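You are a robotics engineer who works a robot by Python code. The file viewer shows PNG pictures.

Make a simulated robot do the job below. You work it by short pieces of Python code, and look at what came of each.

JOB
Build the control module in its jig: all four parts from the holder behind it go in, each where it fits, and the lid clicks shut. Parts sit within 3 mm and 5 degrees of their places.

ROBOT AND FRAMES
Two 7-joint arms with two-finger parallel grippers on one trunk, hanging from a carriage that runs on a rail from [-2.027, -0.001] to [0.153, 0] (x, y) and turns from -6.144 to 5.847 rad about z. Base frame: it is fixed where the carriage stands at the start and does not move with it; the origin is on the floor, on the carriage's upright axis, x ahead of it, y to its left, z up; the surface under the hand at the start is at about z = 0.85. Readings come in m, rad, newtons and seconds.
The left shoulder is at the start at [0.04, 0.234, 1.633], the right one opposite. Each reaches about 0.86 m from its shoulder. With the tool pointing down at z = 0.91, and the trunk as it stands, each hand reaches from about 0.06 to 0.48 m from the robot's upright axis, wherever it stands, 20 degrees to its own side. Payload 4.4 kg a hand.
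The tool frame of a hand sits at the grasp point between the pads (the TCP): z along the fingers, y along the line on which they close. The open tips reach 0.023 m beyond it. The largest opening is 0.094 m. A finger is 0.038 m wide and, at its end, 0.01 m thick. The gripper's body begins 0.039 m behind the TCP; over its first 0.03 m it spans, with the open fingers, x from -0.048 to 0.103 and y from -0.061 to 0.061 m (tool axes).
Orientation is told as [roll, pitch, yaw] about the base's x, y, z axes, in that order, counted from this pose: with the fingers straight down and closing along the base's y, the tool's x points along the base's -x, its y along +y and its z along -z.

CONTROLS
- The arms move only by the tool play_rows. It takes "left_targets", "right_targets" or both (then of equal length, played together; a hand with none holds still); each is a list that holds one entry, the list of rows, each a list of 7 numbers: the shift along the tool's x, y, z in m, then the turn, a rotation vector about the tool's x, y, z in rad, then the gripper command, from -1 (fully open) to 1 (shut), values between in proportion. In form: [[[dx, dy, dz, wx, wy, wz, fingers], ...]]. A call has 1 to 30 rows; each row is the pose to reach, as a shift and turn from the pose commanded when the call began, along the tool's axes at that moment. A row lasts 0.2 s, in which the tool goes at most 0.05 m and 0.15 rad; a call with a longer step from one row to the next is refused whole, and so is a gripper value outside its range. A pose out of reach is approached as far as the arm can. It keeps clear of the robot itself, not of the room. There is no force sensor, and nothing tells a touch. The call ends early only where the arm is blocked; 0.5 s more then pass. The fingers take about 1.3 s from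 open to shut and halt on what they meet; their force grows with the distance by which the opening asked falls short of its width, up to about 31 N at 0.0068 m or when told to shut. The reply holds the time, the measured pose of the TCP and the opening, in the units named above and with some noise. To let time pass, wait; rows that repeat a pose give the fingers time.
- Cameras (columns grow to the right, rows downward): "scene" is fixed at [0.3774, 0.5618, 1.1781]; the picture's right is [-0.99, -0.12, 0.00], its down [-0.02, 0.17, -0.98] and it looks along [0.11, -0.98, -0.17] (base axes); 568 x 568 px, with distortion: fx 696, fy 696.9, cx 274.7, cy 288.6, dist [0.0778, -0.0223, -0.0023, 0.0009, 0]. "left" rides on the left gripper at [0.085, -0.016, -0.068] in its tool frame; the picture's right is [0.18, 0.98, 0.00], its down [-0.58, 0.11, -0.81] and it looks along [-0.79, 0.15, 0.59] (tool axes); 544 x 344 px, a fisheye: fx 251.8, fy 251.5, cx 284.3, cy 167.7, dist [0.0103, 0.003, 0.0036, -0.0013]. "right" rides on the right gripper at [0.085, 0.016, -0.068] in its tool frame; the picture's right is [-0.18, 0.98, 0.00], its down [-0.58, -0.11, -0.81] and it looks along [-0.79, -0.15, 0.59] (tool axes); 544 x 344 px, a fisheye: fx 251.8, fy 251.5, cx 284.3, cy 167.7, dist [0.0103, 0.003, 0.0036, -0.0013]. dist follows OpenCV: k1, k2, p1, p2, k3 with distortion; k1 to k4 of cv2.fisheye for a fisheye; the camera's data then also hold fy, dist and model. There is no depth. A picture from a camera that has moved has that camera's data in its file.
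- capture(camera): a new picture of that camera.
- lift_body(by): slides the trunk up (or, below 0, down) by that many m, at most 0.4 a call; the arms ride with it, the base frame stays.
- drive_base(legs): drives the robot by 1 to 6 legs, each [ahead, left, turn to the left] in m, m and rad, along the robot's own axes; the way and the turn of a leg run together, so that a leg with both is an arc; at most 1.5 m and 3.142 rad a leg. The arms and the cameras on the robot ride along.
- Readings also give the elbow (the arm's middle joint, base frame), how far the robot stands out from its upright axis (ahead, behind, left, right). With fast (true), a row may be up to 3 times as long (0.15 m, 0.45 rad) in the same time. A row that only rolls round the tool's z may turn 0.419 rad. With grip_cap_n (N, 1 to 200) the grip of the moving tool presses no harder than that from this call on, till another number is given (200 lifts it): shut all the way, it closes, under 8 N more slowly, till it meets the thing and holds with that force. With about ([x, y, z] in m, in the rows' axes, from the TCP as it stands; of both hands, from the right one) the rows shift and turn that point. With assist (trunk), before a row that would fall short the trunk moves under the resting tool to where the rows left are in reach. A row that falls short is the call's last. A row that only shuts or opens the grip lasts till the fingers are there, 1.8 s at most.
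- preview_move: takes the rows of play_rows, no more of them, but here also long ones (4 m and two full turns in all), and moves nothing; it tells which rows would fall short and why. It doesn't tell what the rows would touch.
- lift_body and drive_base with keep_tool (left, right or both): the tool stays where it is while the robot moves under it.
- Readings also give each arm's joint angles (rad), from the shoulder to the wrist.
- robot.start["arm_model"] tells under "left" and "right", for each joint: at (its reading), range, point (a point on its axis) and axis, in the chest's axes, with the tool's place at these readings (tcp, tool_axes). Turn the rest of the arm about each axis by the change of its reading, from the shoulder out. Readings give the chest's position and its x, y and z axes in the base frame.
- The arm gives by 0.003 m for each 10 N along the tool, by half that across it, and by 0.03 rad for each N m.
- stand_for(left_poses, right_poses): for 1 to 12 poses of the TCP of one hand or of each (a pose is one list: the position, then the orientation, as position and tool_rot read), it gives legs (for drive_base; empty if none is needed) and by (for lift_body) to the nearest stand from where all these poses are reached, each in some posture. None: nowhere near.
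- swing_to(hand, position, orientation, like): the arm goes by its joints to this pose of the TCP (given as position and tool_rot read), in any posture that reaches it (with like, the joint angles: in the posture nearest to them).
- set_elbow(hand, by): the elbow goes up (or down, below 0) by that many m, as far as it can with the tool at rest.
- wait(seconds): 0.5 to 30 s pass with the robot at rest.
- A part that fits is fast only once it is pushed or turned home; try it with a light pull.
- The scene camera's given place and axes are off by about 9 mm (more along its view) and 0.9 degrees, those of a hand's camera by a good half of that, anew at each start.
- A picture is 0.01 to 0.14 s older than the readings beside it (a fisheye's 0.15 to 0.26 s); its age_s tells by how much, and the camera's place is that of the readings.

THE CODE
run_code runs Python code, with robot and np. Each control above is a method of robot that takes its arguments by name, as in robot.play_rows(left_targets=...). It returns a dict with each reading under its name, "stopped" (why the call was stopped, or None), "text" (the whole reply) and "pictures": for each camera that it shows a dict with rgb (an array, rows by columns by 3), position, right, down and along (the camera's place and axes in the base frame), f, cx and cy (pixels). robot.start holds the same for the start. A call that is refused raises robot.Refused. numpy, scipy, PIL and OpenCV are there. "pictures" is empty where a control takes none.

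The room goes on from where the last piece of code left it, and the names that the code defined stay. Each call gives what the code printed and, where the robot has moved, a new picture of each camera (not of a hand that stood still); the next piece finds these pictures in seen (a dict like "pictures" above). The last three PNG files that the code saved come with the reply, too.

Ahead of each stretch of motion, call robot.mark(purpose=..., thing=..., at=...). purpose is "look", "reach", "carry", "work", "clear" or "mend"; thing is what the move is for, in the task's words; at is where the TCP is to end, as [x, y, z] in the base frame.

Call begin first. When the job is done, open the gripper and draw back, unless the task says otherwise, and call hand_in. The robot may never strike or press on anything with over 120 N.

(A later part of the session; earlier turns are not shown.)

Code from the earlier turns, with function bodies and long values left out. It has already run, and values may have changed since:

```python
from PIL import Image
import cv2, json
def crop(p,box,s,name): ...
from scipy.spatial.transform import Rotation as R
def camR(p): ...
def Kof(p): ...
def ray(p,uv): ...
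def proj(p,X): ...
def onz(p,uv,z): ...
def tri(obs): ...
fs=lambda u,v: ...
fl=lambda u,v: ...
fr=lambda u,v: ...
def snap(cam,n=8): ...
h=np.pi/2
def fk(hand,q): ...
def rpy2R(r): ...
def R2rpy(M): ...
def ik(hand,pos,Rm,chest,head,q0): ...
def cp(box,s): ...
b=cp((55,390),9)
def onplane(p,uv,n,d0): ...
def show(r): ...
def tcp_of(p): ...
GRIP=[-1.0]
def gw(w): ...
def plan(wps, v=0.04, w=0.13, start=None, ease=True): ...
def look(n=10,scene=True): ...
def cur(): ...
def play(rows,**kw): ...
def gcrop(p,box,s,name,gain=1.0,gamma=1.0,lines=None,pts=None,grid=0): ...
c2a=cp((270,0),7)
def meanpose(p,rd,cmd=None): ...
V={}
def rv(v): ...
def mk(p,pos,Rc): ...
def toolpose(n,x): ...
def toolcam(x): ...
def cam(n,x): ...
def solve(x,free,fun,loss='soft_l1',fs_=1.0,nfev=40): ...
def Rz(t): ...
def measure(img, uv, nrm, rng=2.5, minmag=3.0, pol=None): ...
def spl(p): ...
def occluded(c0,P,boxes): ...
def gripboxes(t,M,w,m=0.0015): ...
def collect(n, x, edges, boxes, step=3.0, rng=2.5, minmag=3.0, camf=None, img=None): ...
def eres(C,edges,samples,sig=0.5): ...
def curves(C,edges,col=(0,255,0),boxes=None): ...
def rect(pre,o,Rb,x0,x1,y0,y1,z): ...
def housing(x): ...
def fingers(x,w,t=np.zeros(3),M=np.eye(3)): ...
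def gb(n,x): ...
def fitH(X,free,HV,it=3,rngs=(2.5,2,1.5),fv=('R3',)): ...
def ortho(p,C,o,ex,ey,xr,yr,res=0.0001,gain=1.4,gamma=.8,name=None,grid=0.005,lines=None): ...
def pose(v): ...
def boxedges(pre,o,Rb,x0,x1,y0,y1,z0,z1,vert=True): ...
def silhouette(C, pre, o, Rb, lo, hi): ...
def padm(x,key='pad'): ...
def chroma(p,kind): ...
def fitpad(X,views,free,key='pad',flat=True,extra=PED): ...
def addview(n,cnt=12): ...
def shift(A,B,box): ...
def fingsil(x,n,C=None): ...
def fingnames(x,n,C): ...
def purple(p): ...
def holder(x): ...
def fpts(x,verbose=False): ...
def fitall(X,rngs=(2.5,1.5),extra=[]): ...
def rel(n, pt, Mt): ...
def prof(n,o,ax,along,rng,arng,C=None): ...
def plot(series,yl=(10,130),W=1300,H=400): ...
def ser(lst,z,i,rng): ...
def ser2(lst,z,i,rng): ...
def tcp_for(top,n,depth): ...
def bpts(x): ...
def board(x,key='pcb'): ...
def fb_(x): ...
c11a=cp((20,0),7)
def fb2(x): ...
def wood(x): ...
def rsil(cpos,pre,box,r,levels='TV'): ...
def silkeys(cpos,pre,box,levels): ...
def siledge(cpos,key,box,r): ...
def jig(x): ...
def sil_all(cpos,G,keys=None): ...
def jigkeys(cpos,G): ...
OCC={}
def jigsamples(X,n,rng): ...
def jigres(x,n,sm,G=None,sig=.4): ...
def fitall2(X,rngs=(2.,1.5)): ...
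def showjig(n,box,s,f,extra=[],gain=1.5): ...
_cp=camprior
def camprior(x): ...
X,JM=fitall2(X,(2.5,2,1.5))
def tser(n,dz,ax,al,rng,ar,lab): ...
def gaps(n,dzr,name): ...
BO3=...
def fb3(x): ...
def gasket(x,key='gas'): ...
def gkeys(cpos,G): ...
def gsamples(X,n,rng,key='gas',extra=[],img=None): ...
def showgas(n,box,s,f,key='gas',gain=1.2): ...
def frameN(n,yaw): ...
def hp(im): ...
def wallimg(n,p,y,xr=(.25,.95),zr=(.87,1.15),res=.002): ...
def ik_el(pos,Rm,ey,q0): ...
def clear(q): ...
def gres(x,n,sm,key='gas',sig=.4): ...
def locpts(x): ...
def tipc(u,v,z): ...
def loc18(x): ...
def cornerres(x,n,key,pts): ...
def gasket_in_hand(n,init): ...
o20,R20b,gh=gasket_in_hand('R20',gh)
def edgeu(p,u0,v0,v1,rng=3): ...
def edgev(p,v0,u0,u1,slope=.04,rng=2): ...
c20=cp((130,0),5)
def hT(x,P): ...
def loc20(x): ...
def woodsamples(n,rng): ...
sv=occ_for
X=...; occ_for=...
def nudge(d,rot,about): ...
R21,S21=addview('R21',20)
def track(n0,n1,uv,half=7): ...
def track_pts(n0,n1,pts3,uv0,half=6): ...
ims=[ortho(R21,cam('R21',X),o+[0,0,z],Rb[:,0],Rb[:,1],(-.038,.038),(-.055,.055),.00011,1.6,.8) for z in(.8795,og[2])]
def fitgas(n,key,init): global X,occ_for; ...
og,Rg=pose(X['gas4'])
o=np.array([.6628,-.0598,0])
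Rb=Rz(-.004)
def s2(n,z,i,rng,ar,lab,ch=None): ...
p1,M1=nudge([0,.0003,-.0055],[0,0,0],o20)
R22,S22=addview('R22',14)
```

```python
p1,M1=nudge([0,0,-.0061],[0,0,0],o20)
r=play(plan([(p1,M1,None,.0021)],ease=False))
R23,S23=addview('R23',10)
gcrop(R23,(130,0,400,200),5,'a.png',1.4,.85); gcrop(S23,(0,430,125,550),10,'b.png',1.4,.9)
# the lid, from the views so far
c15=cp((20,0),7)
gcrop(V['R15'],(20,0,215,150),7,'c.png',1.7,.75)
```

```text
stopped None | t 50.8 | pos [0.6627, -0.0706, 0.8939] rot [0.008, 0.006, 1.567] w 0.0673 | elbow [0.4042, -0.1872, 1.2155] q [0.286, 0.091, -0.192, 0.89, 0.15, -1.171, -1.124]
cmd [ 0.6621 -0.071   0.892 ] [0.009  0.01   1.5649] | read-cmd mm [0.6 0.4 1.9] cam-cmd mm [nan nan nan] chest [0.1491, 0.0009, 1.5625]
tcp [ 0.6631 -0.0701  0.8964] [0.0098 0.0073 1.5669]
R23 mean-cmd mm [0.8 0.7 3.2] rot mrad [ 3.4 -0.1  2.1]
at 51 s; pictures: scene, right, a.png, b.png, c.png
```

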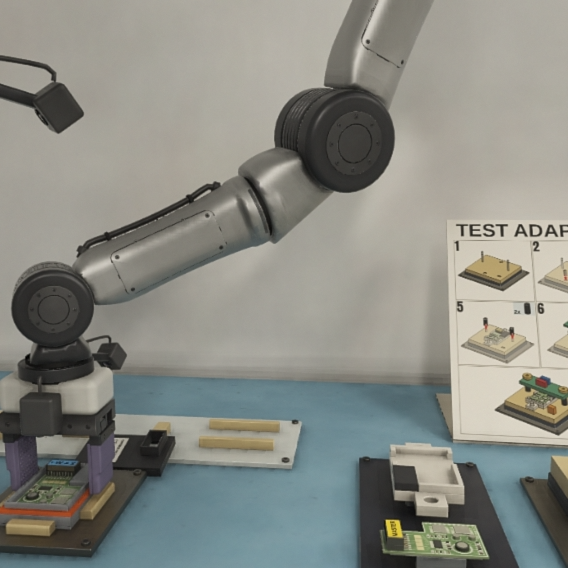

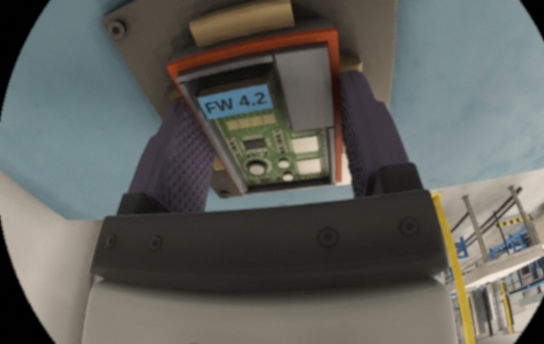

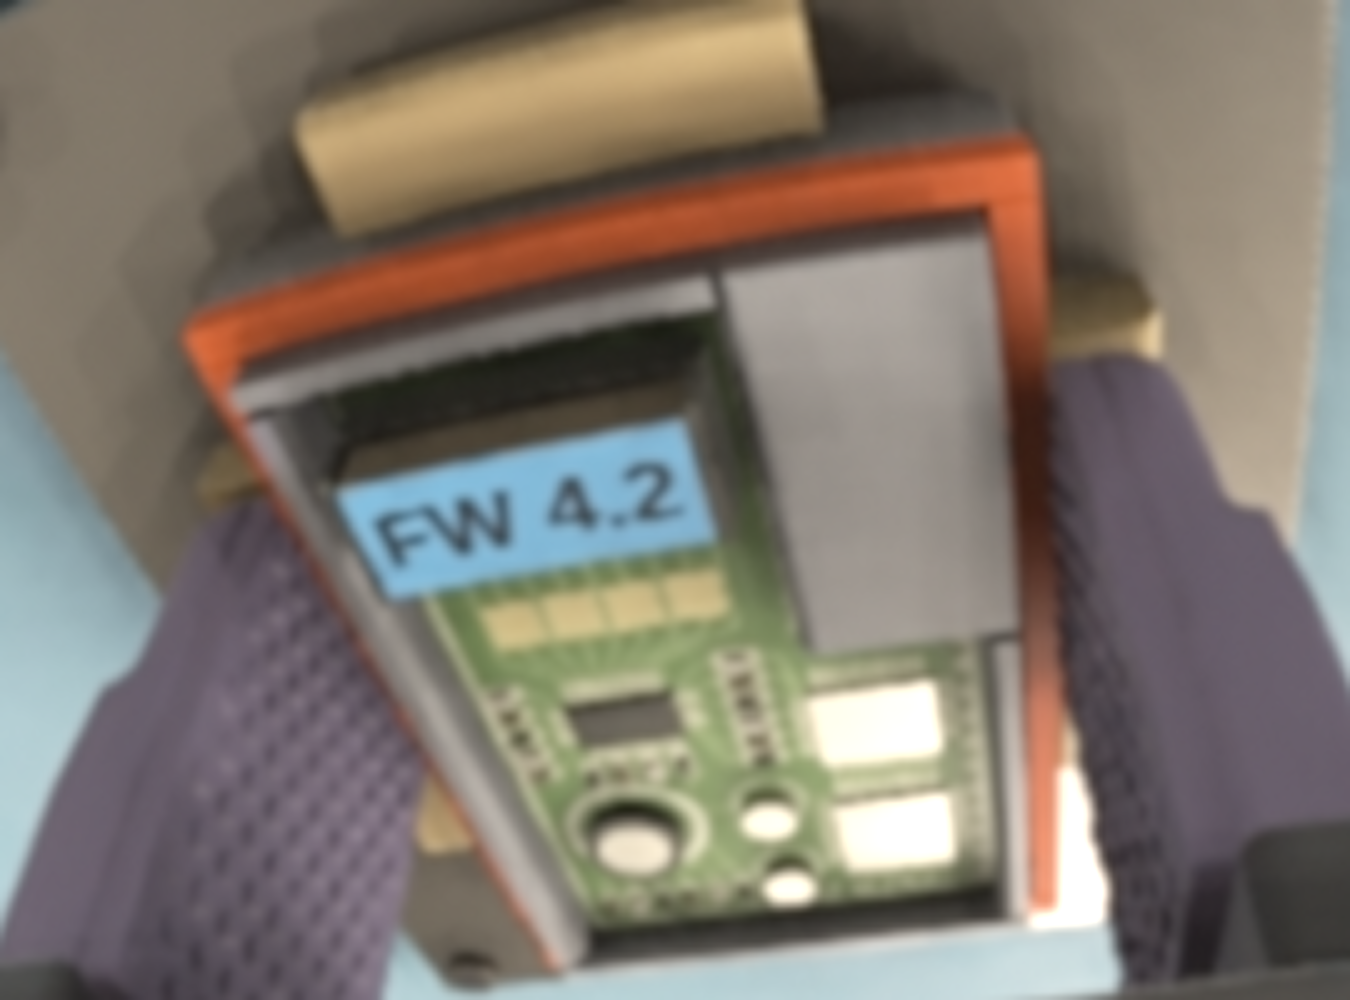

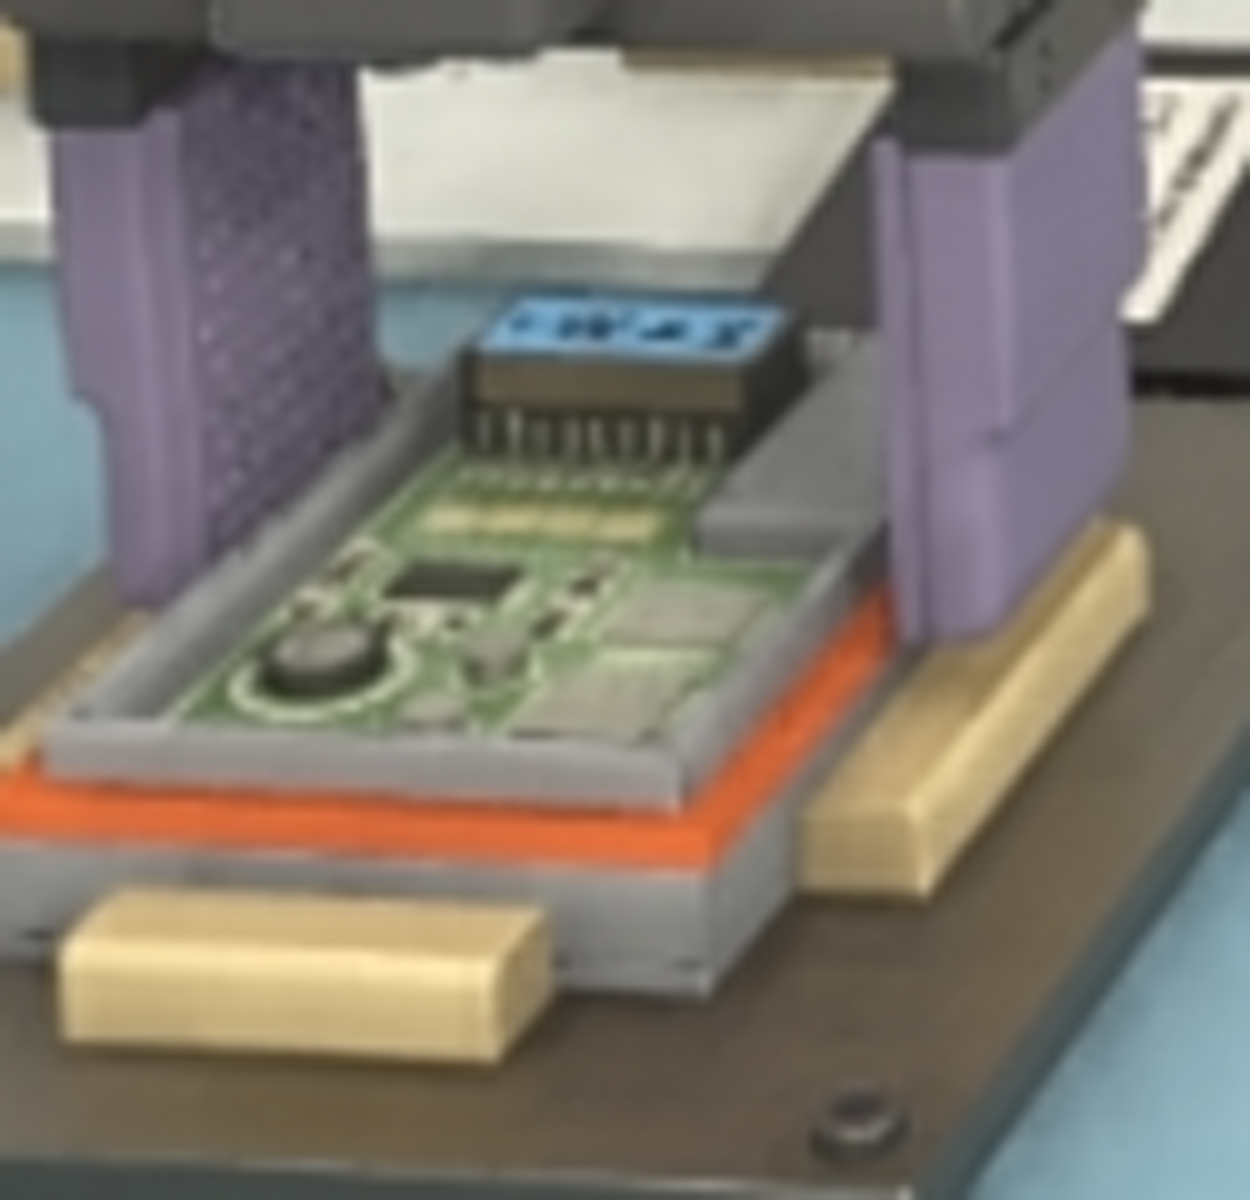

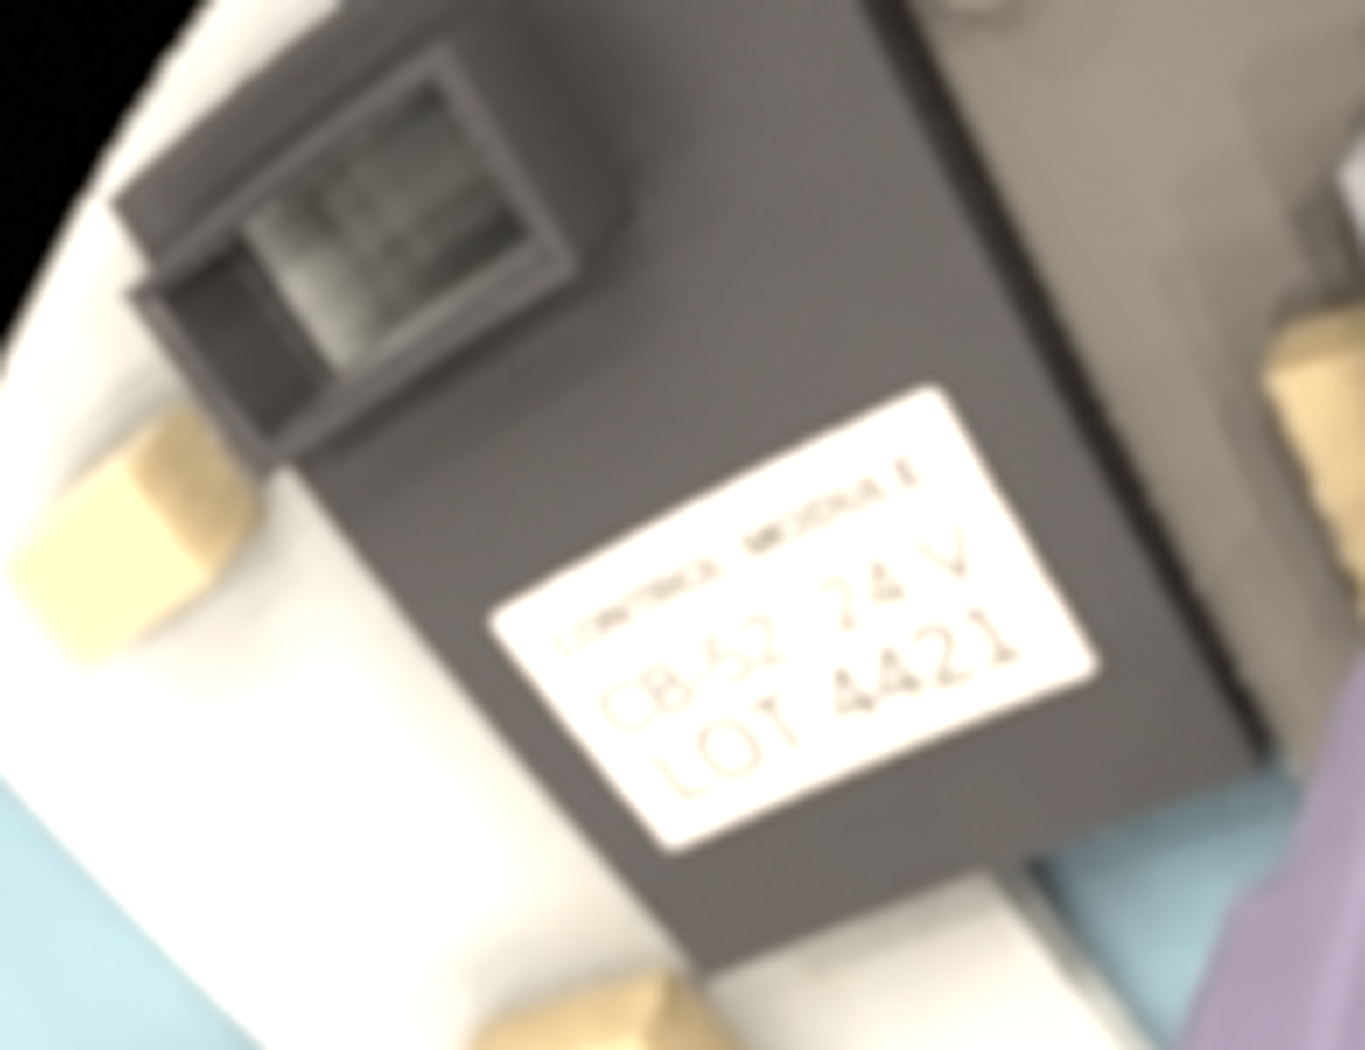

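```python
robot.mark(purpose='clear',thing='gasket',at=[0.660,-0.078,0.925])
g_=gw(.077); p0,M0=cur()
rows=[[0,0,-.001,0,0,0,GRIP[0]],[0,0,-.001,0,0,0,g_],[0,0,-.001,0,0,0,g_]]; GRIP[0]=g_
rows+=plan([(p0+[0,0,.022],M0,g_,.009),(p0+[-.003,-.008,.034],rpy2R([0,0,h-.12]),g_,.012)],ease=False)
r=play(rows)
R24,S24=addview('R24',12)
gcrop(R24,(130,0,400,200),5,'a.png',1.4,.85); gcrop(S24,(0,430,125,550),10,'b.png',1.4,.9)
LO={'R15':{k:c15(*v) for k,v in dict(mm=(108,205),pm=(705,980),pp=(1250,768),smm=(125,297),spm=(262,482),spp=(582,268),smp=(445,42),l1=(486,622),l2=(937,381),l3=(1103,667),l4=(670,857)).items()},
 'R11':{k:c11a(*v) for k,v in dict(mm=(152,140),pm=(732,928),pp=(1290,715),smm=(172,230),spm=(302,420),spp=(632,200),l1=(521,563),l2=(980,319),l3=(1140,612),l4=(702,802)).items()},
 'S':{k:b(*v) for k,v in dict(mm=(1080,418),pm=(343,395),mp=(947,708),bmp=(952,778),smm=(1004,364),spm=(852,359),spp=(767,512),smp=(932,515),fpp=(772,590),fmp=(938,595),l1=(668,431),l2=(549,650),l3=(303,641),l4=(441,423)).items()},
 'R2':{k:c2a(*v) for k,v in dict(pm=(92,598),mp=(610,128),l1=(183,370),l2=(484,397),l3=(433,550),l4=(153,532)).items()}}
X.update(lid=np.array([.6345,-.1745,.866,-.146,0,0.]),La=.050,Lb=.034,Lt=.009,sh=np.array([-.0415,-.023,-.027,.009,.010]),lab=np.array([.002,.033,-.026,.026]))
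def lidpts(x):
    a_,b_,t=x['La'],x['Lb'],x['Lt']; s=x['sh']; l=x['lab']
    return dict(mm=(-a_,-b_,0),pm=(a_,-b_,0),pp=(a_,b_,0),mp=(-a_,b_,0),bmp=(-a_,b_,-t),bpp=(a_,b_,-t),bpm=(a_,-b_,-t),bmm=(-a_,-b_,-t),smm=(s[0],s[2],s[4]),spm=(s[1],s[2],s[4]),spp=(s[1],s[3],s[4]),smp=(s[0],s[3],s[4]),fpp=(s[1],s[3],0),fmp=(s[0],s[3],0),
      l1=(l[0],l[2],0),l2=(l[0],l[3],0),l3=(l[1],l[3],0),l4=(l[1],l[2],0))
def lres(x,key,O):
    o,Rb=pose(x[key]); P=lidpts(x); return np.concatenate([(proj(cam(n,x),[o+Rb@np.array(P[k]) for k in O[n]])-np.array(list(O[n].values()))).ravel()/.5 for n in O])
X=solve(X,['lid','La','Lb','Lt','sh','lab','dR15','dR11'],lambda x:np.r_[lres(x,'lid',LO),fb3(x),fpts(x),_cp(x)*.5])
for k in['lid','La','Lb','Lt','sh','lab']: print(k,np.round(X[k]*1000,2),X['_sd'][k].round(2))
print(np.round(lres(X,'lid',LO)*.5,1))
```

```text
stopped None | t 52.9 | pos [0.6586, -0.0803, 0.9255] rot [0.003, 0.003, 1.45] w 0.0772 | elbow [0.3792, -0.2033, 1.2067] q [0.211, 0.106, -0.154, 1.1, 0.138, -1.302, -1.016]
cmd [ 0.6591 -0.079   0.926 ] [0.     0.     1.4508] | read-cmd mm [-0.5 -1.3 -0.5] cam-cmd mm [nan nan nan] chest [0.1489, 0.0011, 1.5624]
tcp [ 0.659  -0.0775  0.9265] [0.003  0.003  1.4518]
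R24 mean-cmd mm [-0.4  0.1 -0. ] rot mrad [-2.6  3.4  0.1]
lid [ 634.14 -174.92  865.82 -155.88   -7.22   15.09] [0.21 0.27 0.22 7.45 5.07 3.57]
La 49.15 [0.18]
Lb 33.33 [0.25]
Lt 10.46 [0.75]
sh [-41.28 -21.24 -26.87  10.47  11.08] [0.28 0.27 0.63 0.52 0.58]
lab [  2.99  33.83 -25.76  25.61] [0.23 0.24 0.28 0.28]
[-0.  -0.3  0.1 -0.1  0.8  0.   0.2 -0.2  0.   0.5 -0.2 -0.2  0.  -0.4 -0.2 -0.2  0.  -0.1  0.3  0.3  0.1 -0.4 -0.2  0.3 -0.   0.1 -0.2 -0.1 -0.3 -0.1 -0.1
  0.2 -0.4  0.1 -0.3 -0.  -0.1  0.4  0.1  0.2 -0.2 -0.2 -0.3 -0.   0.4 -0.4 -0.  -0.6 -0.   0.  -0.3  0.2 -0.2  0.1  0.2  0.1 -0.6  0.4  0.3  0.1 -0.7  0.3
  0.4  0.2 -0.3  0.1 -0.2  0.  -0.   0.2  0.7  0.4 -0.2 -0.2  0.1  0.4 -0.7  0.1  0.  -0.7  0.  -0.3]
at 53 s; pictures: scene, right, a.png, b.png
```

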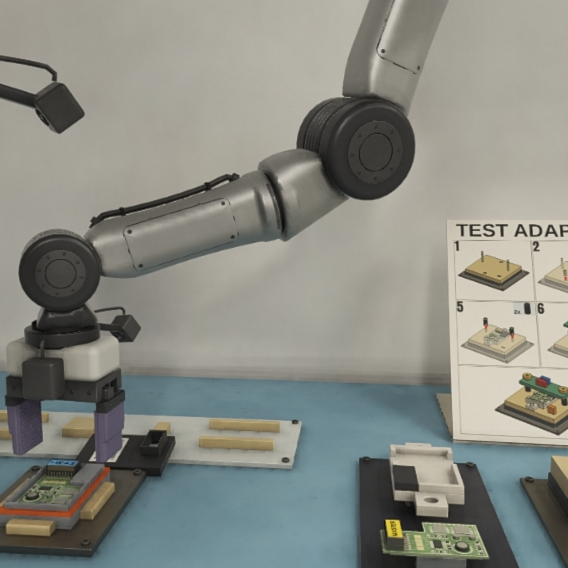

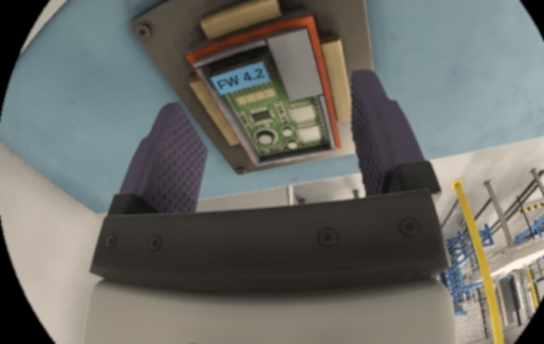

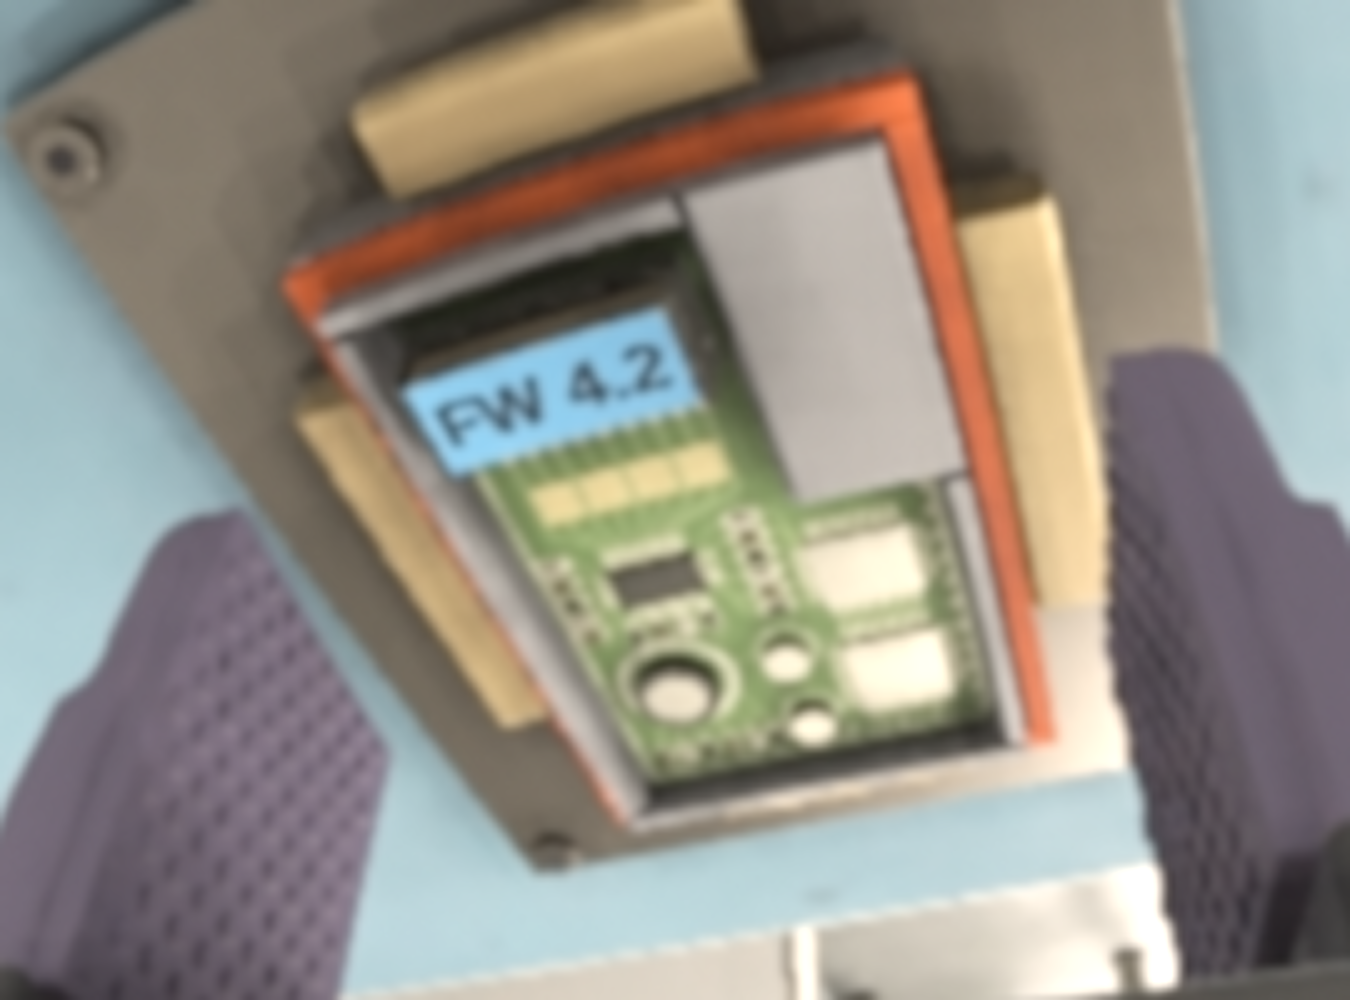

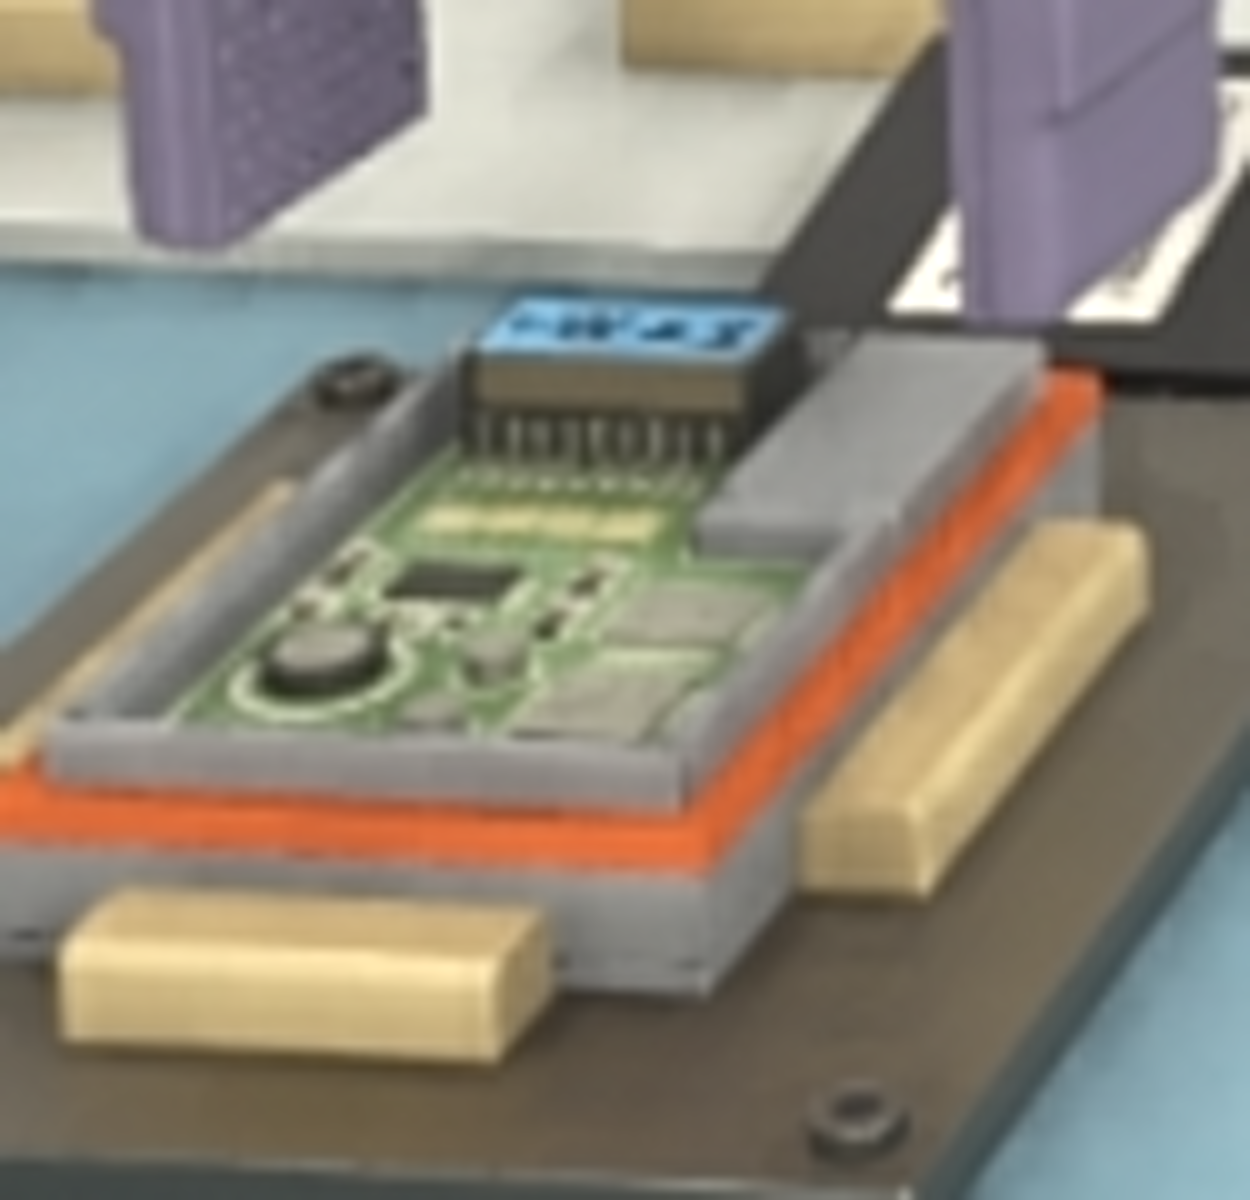

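```python
X['lid'][4]=-.002
ol,Rl=pose(X['lid']); nl=Rl[:,2]; s_=X['sh']; shc=np.array([(s_[0]+s_[1])/2,(s_[2]+s_[3])/2,0])
Ml=Rl@rpy2R([0,0,-h]); g=ol+Rl@(shc+[0,0,.0245]); pre=g+nl*.028; print(g,pre,R2rpy(Ml))
robot.mark(purpose='reach',thing='lid',at=[float(v) for v in g])
p0,M0=cur()
rows=plan([(p0+[-.008,-.015,.014],rpy2R([0,0,h-.6]),gw(.07)),(pre+[.004,.012,.022],rv([0,0,.25])@Ml,gw(.036)),(pre,Ml,gw(.034),.014)],w=.143); print(len(rows),np.linalg.norm(rows[-1][3:6]))
pv=robot.preview_move(right_targets=[rows])['text']; print(pv)
if 'every row' in pv:
    r=play(rows); print(clear(np.array(r['right_joint angles'])))
    R25,S25=addview('R25',16)
    gcrop(R25,(170,0,470,170),4.5,'a.png',1.8,.7); gcrop(S25,(70,380,200,490),10,'b.png',1.8,.8)
```

```text
[ 0.603  -0.1797  0.8913] [ 0.6029 -0.1753  0.919 ] [-0.0004 -0.1559 -1.5557]
23 3.0069167934252783
every row is in reach
stopped None | t 58.1 | pos [0.6026, -0.1751, 0.9193] rot [0.001, -0.155, -1.554] w 0.0346 | elbow [0.2979, -0.1375, 1.1967] q [0.066, -0.192, 0.476, 1.325, -0.368, -1.292, 1.525]
cmd [ 0.6029 -0.1753  0.919 ] [-0.0004 -0.1559 -1.5557] | read-cmd mm [-0.3  0.2  0.3] cam-cmd mm [nan nan nan] chest [0.1489, 0.0012, 1.5625]
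(array([ 0.6025, -0.1763,  0.9191]), array([ 0.297 , -0.136 ,  1.1953]), np.float64(0.3102018912520919))
tcp [ 0.6023 -0.1734  0.9192] [ 0.0021 -0.1531 -1.5539]
R25 mean-cmd mm [-0.4  1.1  0.3] rot mrad [ 1.9 -1.8  2. ]
at 58 s; pictures: scene, right, a.png, b.png
```

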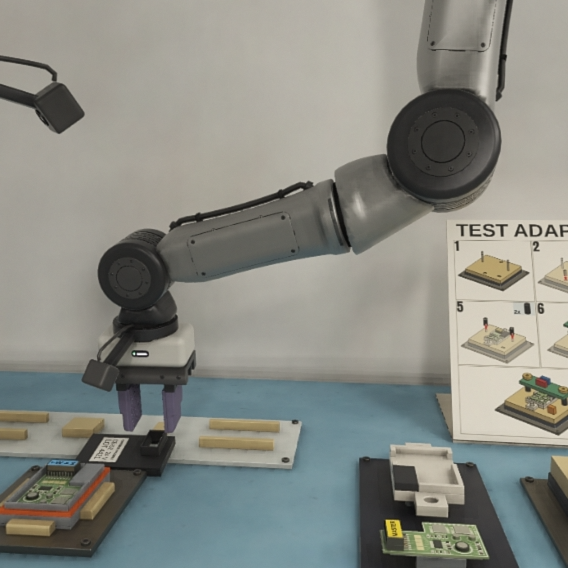

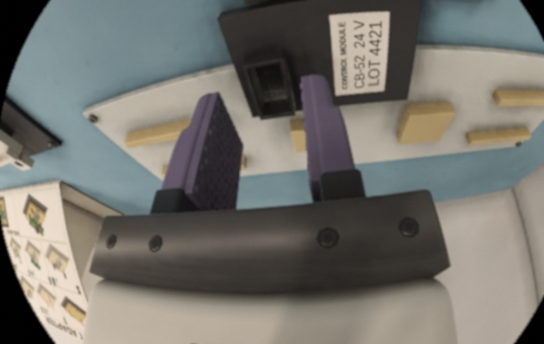

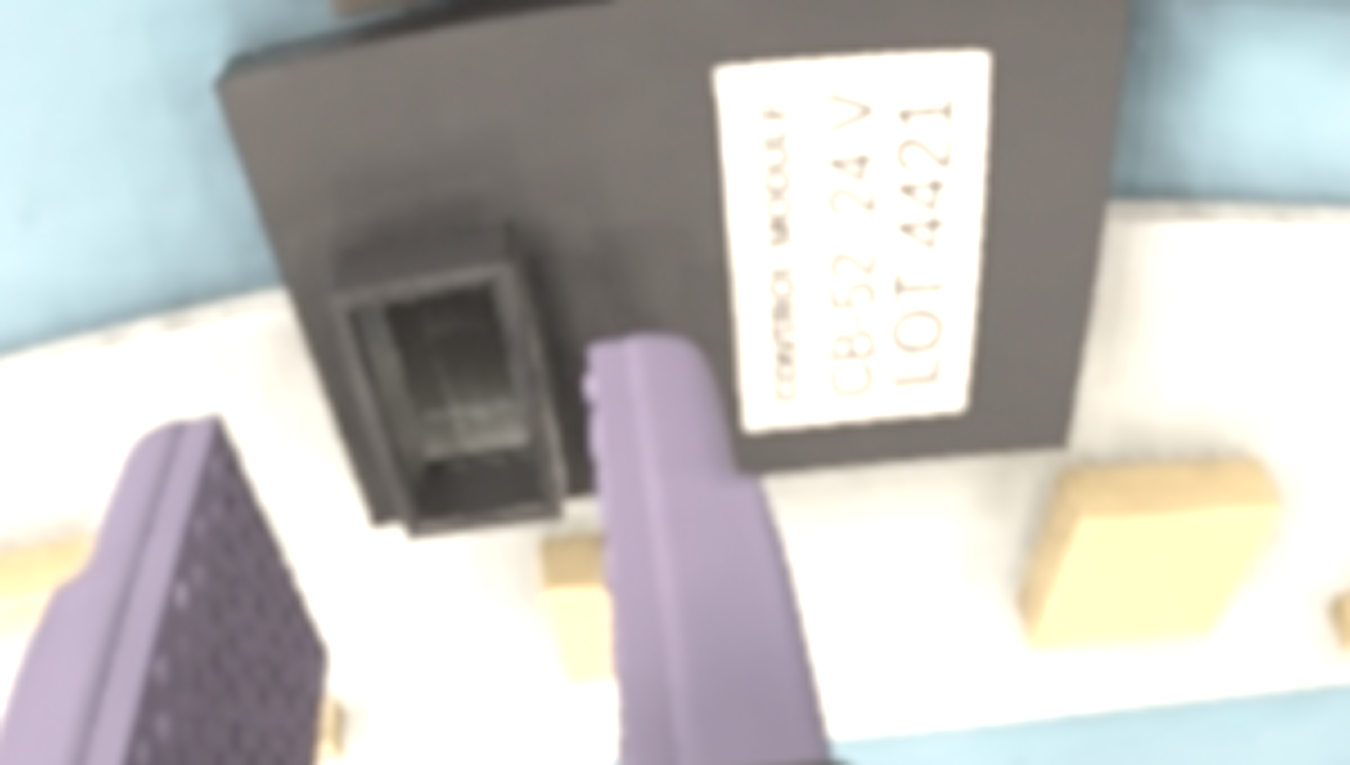

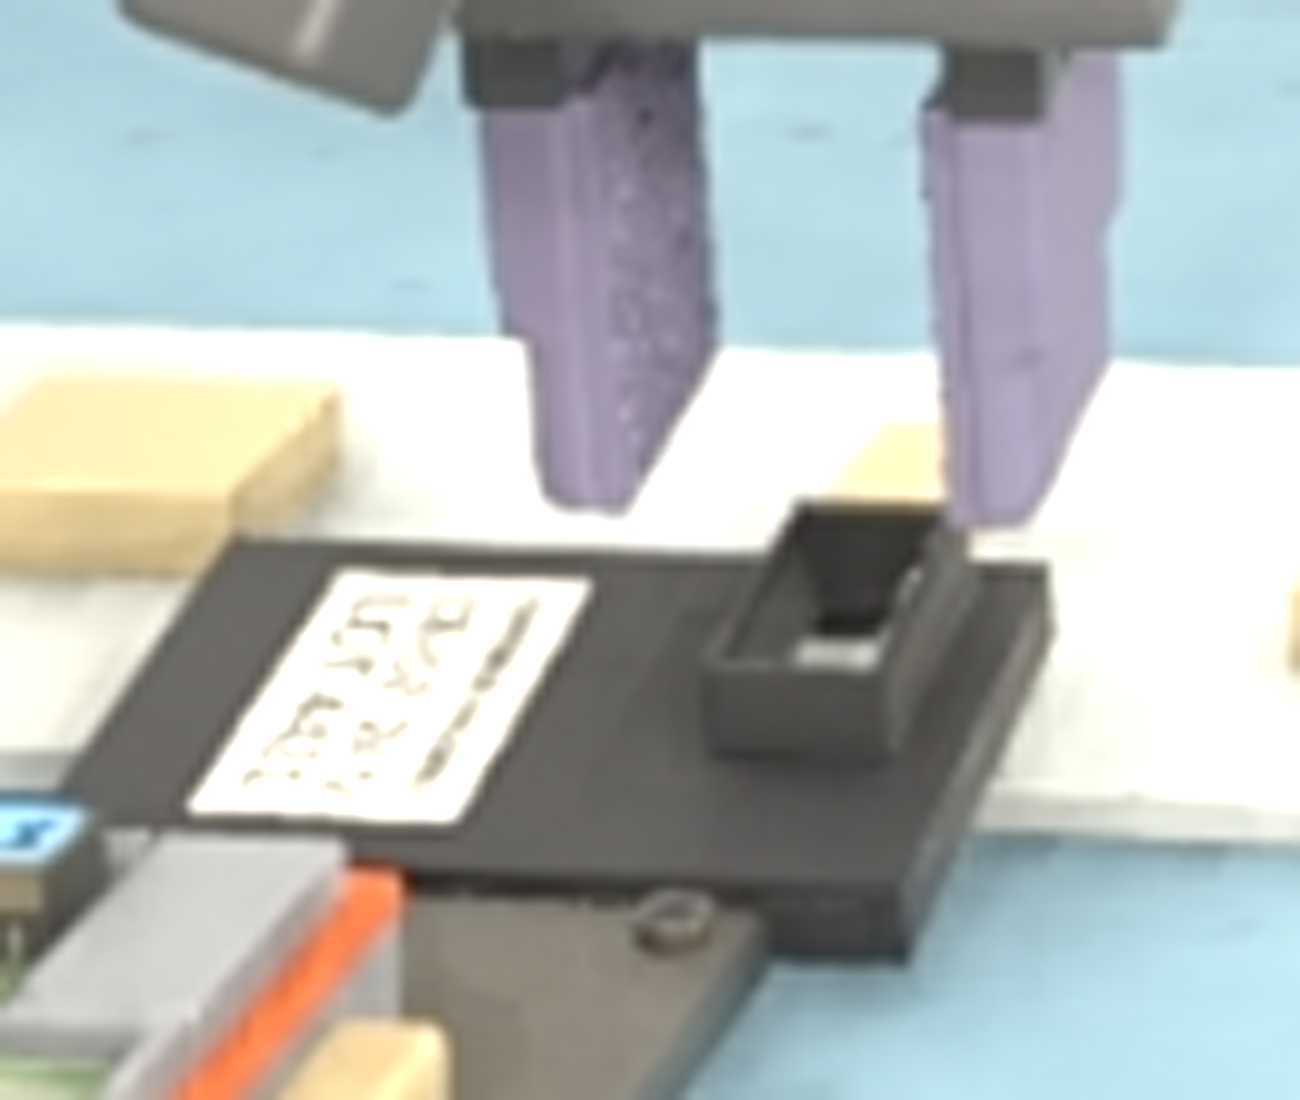

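```python
c25=cp((170,0),4.5)
LO['R25']={k:c25(*v) for k,v in dict(mp=(213,83),mm=(372,527),pm=(1070,447),smp=(332,296),spp=(512,264),smm=(408,538),spm=(563,517),l1=(742,435),l2=(713,67),l3=(992,47),l4=(969,414)).items()}
CS=cam('S',X)
for rng in(2.5,1.5):
    Ef,Bf=fingnames(X,'R25',CS); sf=collect('SR25',X,Ef,Bf,step=2.5,rng=rng,camf=CS)
    X=solve(X,['lid','La','Lb','Lt','sh','lab','dR15','dR11','dR25'],lambda x:np.r_[lres(x,'lid',LO),fb3(x),fpts(x),_cp(x)*.5,eres(CS,fingsil(x,'R25')[0],sf,.5),x['lid'][4]/.004])
for k in['lid','La','Lb','Lt','sh','lab','dR25']: print(k,np.round(X[k]*1000,2),X['_sd'][k].round(2))
print(np.round(lres(X,'lid',{'R25':LO['R25']})*.5,1))
ol,Rl=pose(X['lid']); nl=Rl[:,2]; s_=X['sh']; shc=np.array([(s_[0]+s_[1])/2,(s_[2]+s_[3])/2,0]); t25,M25=toolpose('R25',X)
Ml=Rl@rpy2R([0,0,-h]); g=ol+Rl@(shc+[0,0,.0247]); print('grip in tool',M25.T@(g-t25),R.from_matrix(M25.T@Ml).as_rotvec())
if np.abs((M25.T@(g-t25))[:2]).max()<.005:
    pc,Mc=rel('R25',g,Ml)
    rows=plan([(pc+nl*.012,Mc,gw(.030),.009),(pc,Mc,gw(.028),.006)]); rows+=[rows[-1],rows[-1][:6]+[1.0]]
    r=play(rows,grip_cap_n=25)
    R26,S26=addview('R26',14)
    gcrop(R26,(170,0,470,170),4.5,'a.png',1.5,.75); gcrop(S26,(70,380,200,490),10,'b.png',1.6,.8)
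```

```text
lid [ 634.28 -174.77  865.74 -165.16   -1.57   10.41] [0.19 0.26 0.21 6.65 3.24 2.95]
La 49.39 [0.17]
Lb 33.34 [0.21]
Lt 10.19 [0.71]
sh [-41.47 -21.44 -27.17   9.77  10.94] [0.24 0.22 0.5  0.42 0.49]
lab [  2.91  33.94 -25.96  25.25] [0.2  0.22 0.24 0.24]
dR25 [-0.34 -1.03  0.07  2.54  5.72 -0.96] [0.19 0.41 0.29 5.38 3.75 3.53]
[ 0.4  0.6  0.2 -0.1 -1.1  0.3 -0.5 -0.2 -0.2 -0.3  0.7  0.   0.3 -0.1  0.1 -0.2 -0.2 -0.5 -0.1  0.3 -0.3 -0.1]
grip in tool [-0.0001  0.0008  0.0281] [-0.0031 -0.0137  0.0063]
stopped None | t 60.3 | pos [0.6032, -0.1794, 0.8919] rot [0.0, -0.171, -1.563] w 0.0199 | elbow [0.3093, -0.1434, 1.1965] q [0.094, -0.166, 0.485, 1.194, -0.387, -1.201, 1.571]
cmd [ 0.6036 -0.1796  0.8912] [ 0.0037 -0.1696 -1.562 ] | read-cmd mm [-0.4  0.2  0.7] cam-cmd mm [nan nan nan] chest [0.1489, 0.0011, 1.5625]
tcp [ 0.6024 -0.1792  0.8919] [ 0.0014 -0.1714 -1.5616]
R26 mean-cmd mm [-0.9  0.4  0.7] rot mrad [-1.6  3.  -0.8]
at 60 s; pictures: scene, right, a.png, b.png
```

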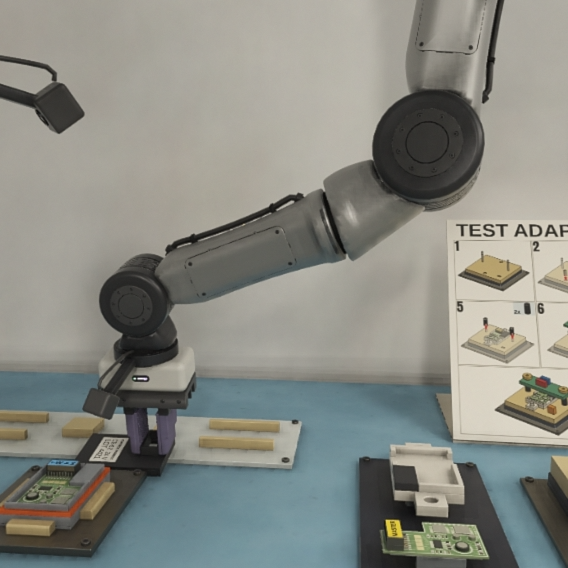

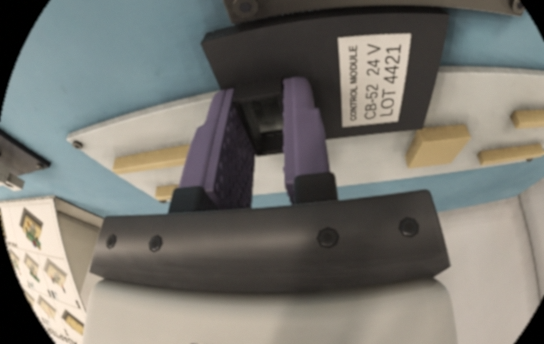

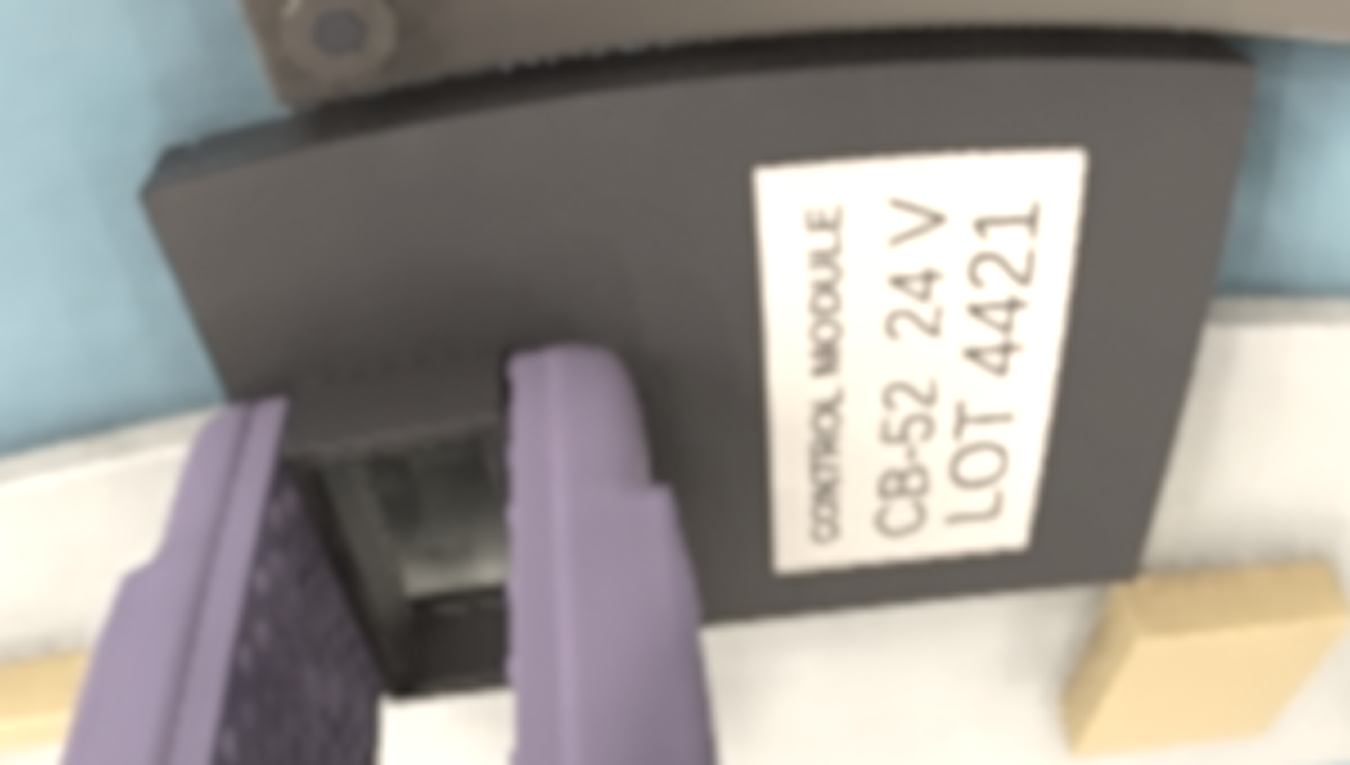

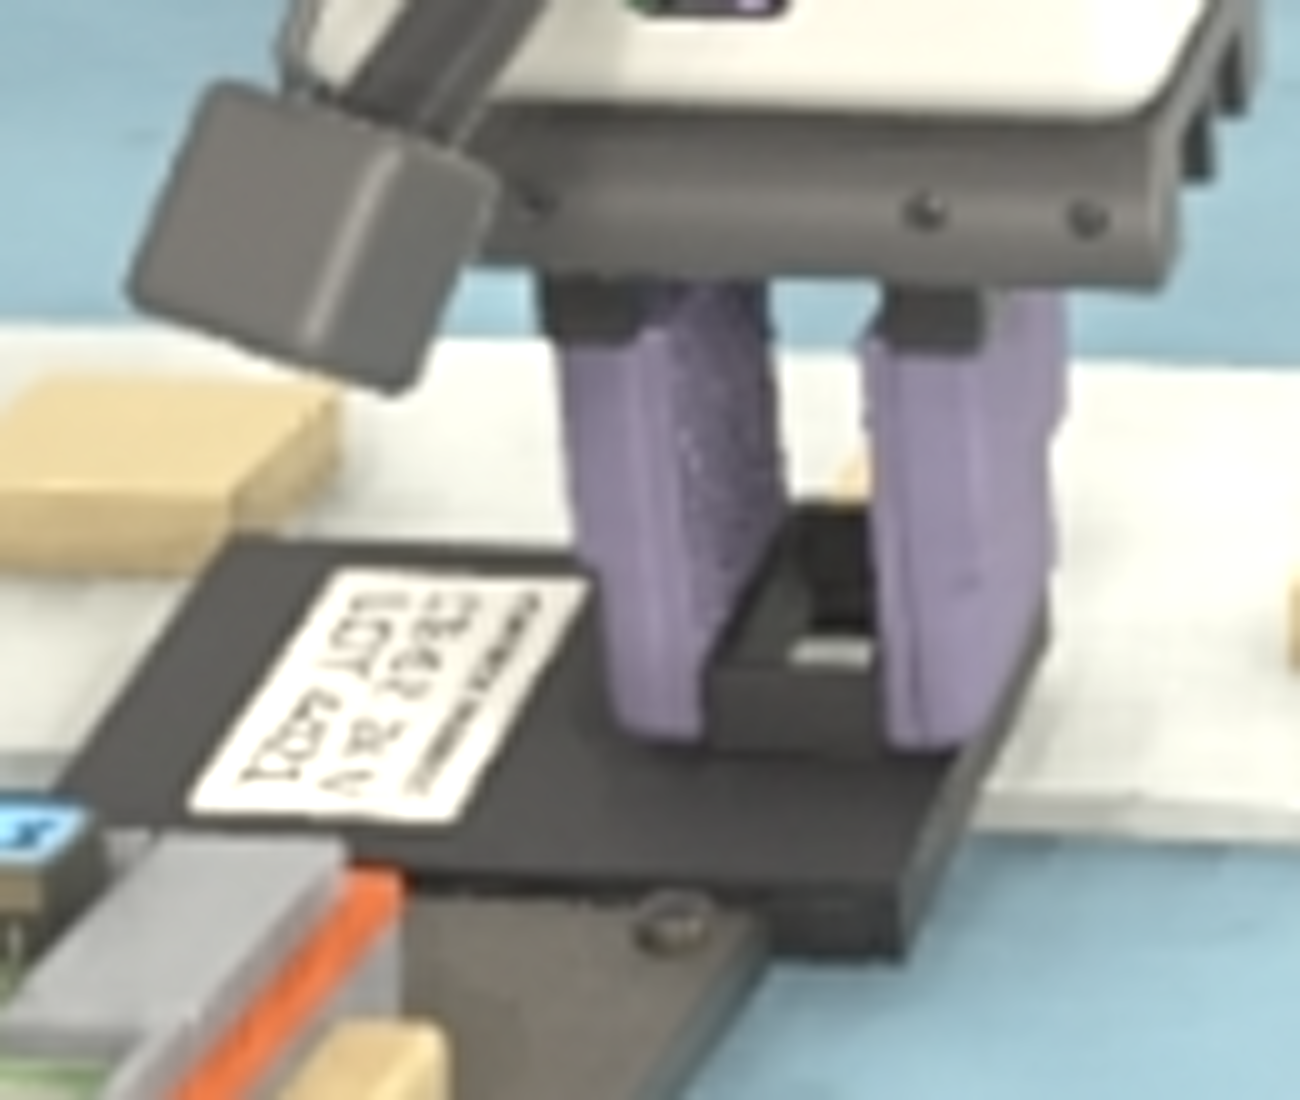

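```python
import inspect
print(cur(), GRIP)
print([k for k in X.keys()])
print(list(V.keys()))
```

```text
(array([ 0.6036, -0.1796,  0.8912]), array([[-0.0086,  0.9999,  0.0052],
       [ 0.9856,  0.0094, -0.1688],
       [-0.1688,  0.0037, -0.9856]])) [1.0]
['he', 'sc', 'dR0', 'dR1', 'dR2', 'dR3', 'J1', 'J2', 'J3', 'B0', 'B2', 'Wpp', 'Wmp', 'Wpm', 'Smm', 'Smp', 'l1', 'l2', 'l3', 'l4', 'p1', 'p2', 'H1', 'H2', 'Pmp', 'g1', 'g2', 'g3', 'g4', '_sd', 'hx', 'hy', 'hyaw', 'wx', 'wy', 'zr', 'ix', 'iy', 'bx', 'by', 'zs', 'kx', 'ky', 'zp', 'px', 'py', 'zt', 'r1a', 'r1b', 'r2a', 'r2b', 'zb', 'zf', 'ra', 'rb', 'zl', 'pox', 'poy', 'fw', 'fz', 'fo', 'pad', 'padw', 'padl', 'padt', 'dR4', 'H3', 'q1', 'q2', 'q3', 'q4', 'q5', 'k1', 'k2', 'k3', 'k4', 'cap', 'chip', 'ft', 'hold', 'holdw', 'holdl', 'zh', 'dR5', 'dR6', 'Bm', 'dR7', 'dR8', 'pad2', 'dR9', 'sc1', 'sc2', 'bw', 'bl', 'nx', 'ny', 'cx0', 'cx1', 'cy0', 'cy1', 'ch', 'bcap', 'bchip', 'bsc1', 'bsc2', 'pcb', 'H4', 'dR10', 'dR11', 'J4', 'Ppp', 'pcb2', 'zw', 'wA', 'wB', 'wC', 'wD', 'wi', 'wo', 'wl', 'vi', 'vo', 'vl', 'rw', 'rh', 'hox', 'hoy', 'dR12', 'dR13', 'dR14', 'dR15', 'pcb3', 'gw_', 'gl', 'gb', 'gt', 'gas', 'dR17', 'rail', 'hc_', 'r2', 'dilS', 'dilR0', 'dilR4', 'dilR5', 'dilR17', 'dR18', 'gas2', 'dilSR18', 'dilR18', 'dR19', 'dR20', 'hs', 'gas3', 'dilSR20', 'dilR20', 'dR21', 'dilSR21', 'dilR21', 'gas4', 'dR22', 'dilSR22', 'dilR22', 'gas5', 'dR23', 'dR24', 'lid', 'La', 'Lb', 'Lt', 'sh', 'lab', 'dR25', 'dR26']
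['R0', 'R1', 'R2', 'R3', 'S', 'R4', 'SR4', 'SR2', 'SR3', 'SR1', 'SR0', 'R5', 'SR5', 'R6', 'SR6', 'R7', 'SR7', 'R8', 'SR8', 'R9', 'SR9', 'R10', 'SR10', 'R11', 'SR11', 'R12', 'SR12', 'R13', 'SR13', 'R14', 'SR14', 'R15', 'SR15', 'R17', 'SR17', 'R18', 'SR18', 'R19', 'SR19', 'R20', 'SR20', 'S16', 'R21', 'SR21', 'R22', 'SR22', 'R23', 'SR23', 'R24', 'SR24', 'R25', 'SR25', 'R26', 'SR26']
at 60 s; pictures: none, as the robot has not moved
```

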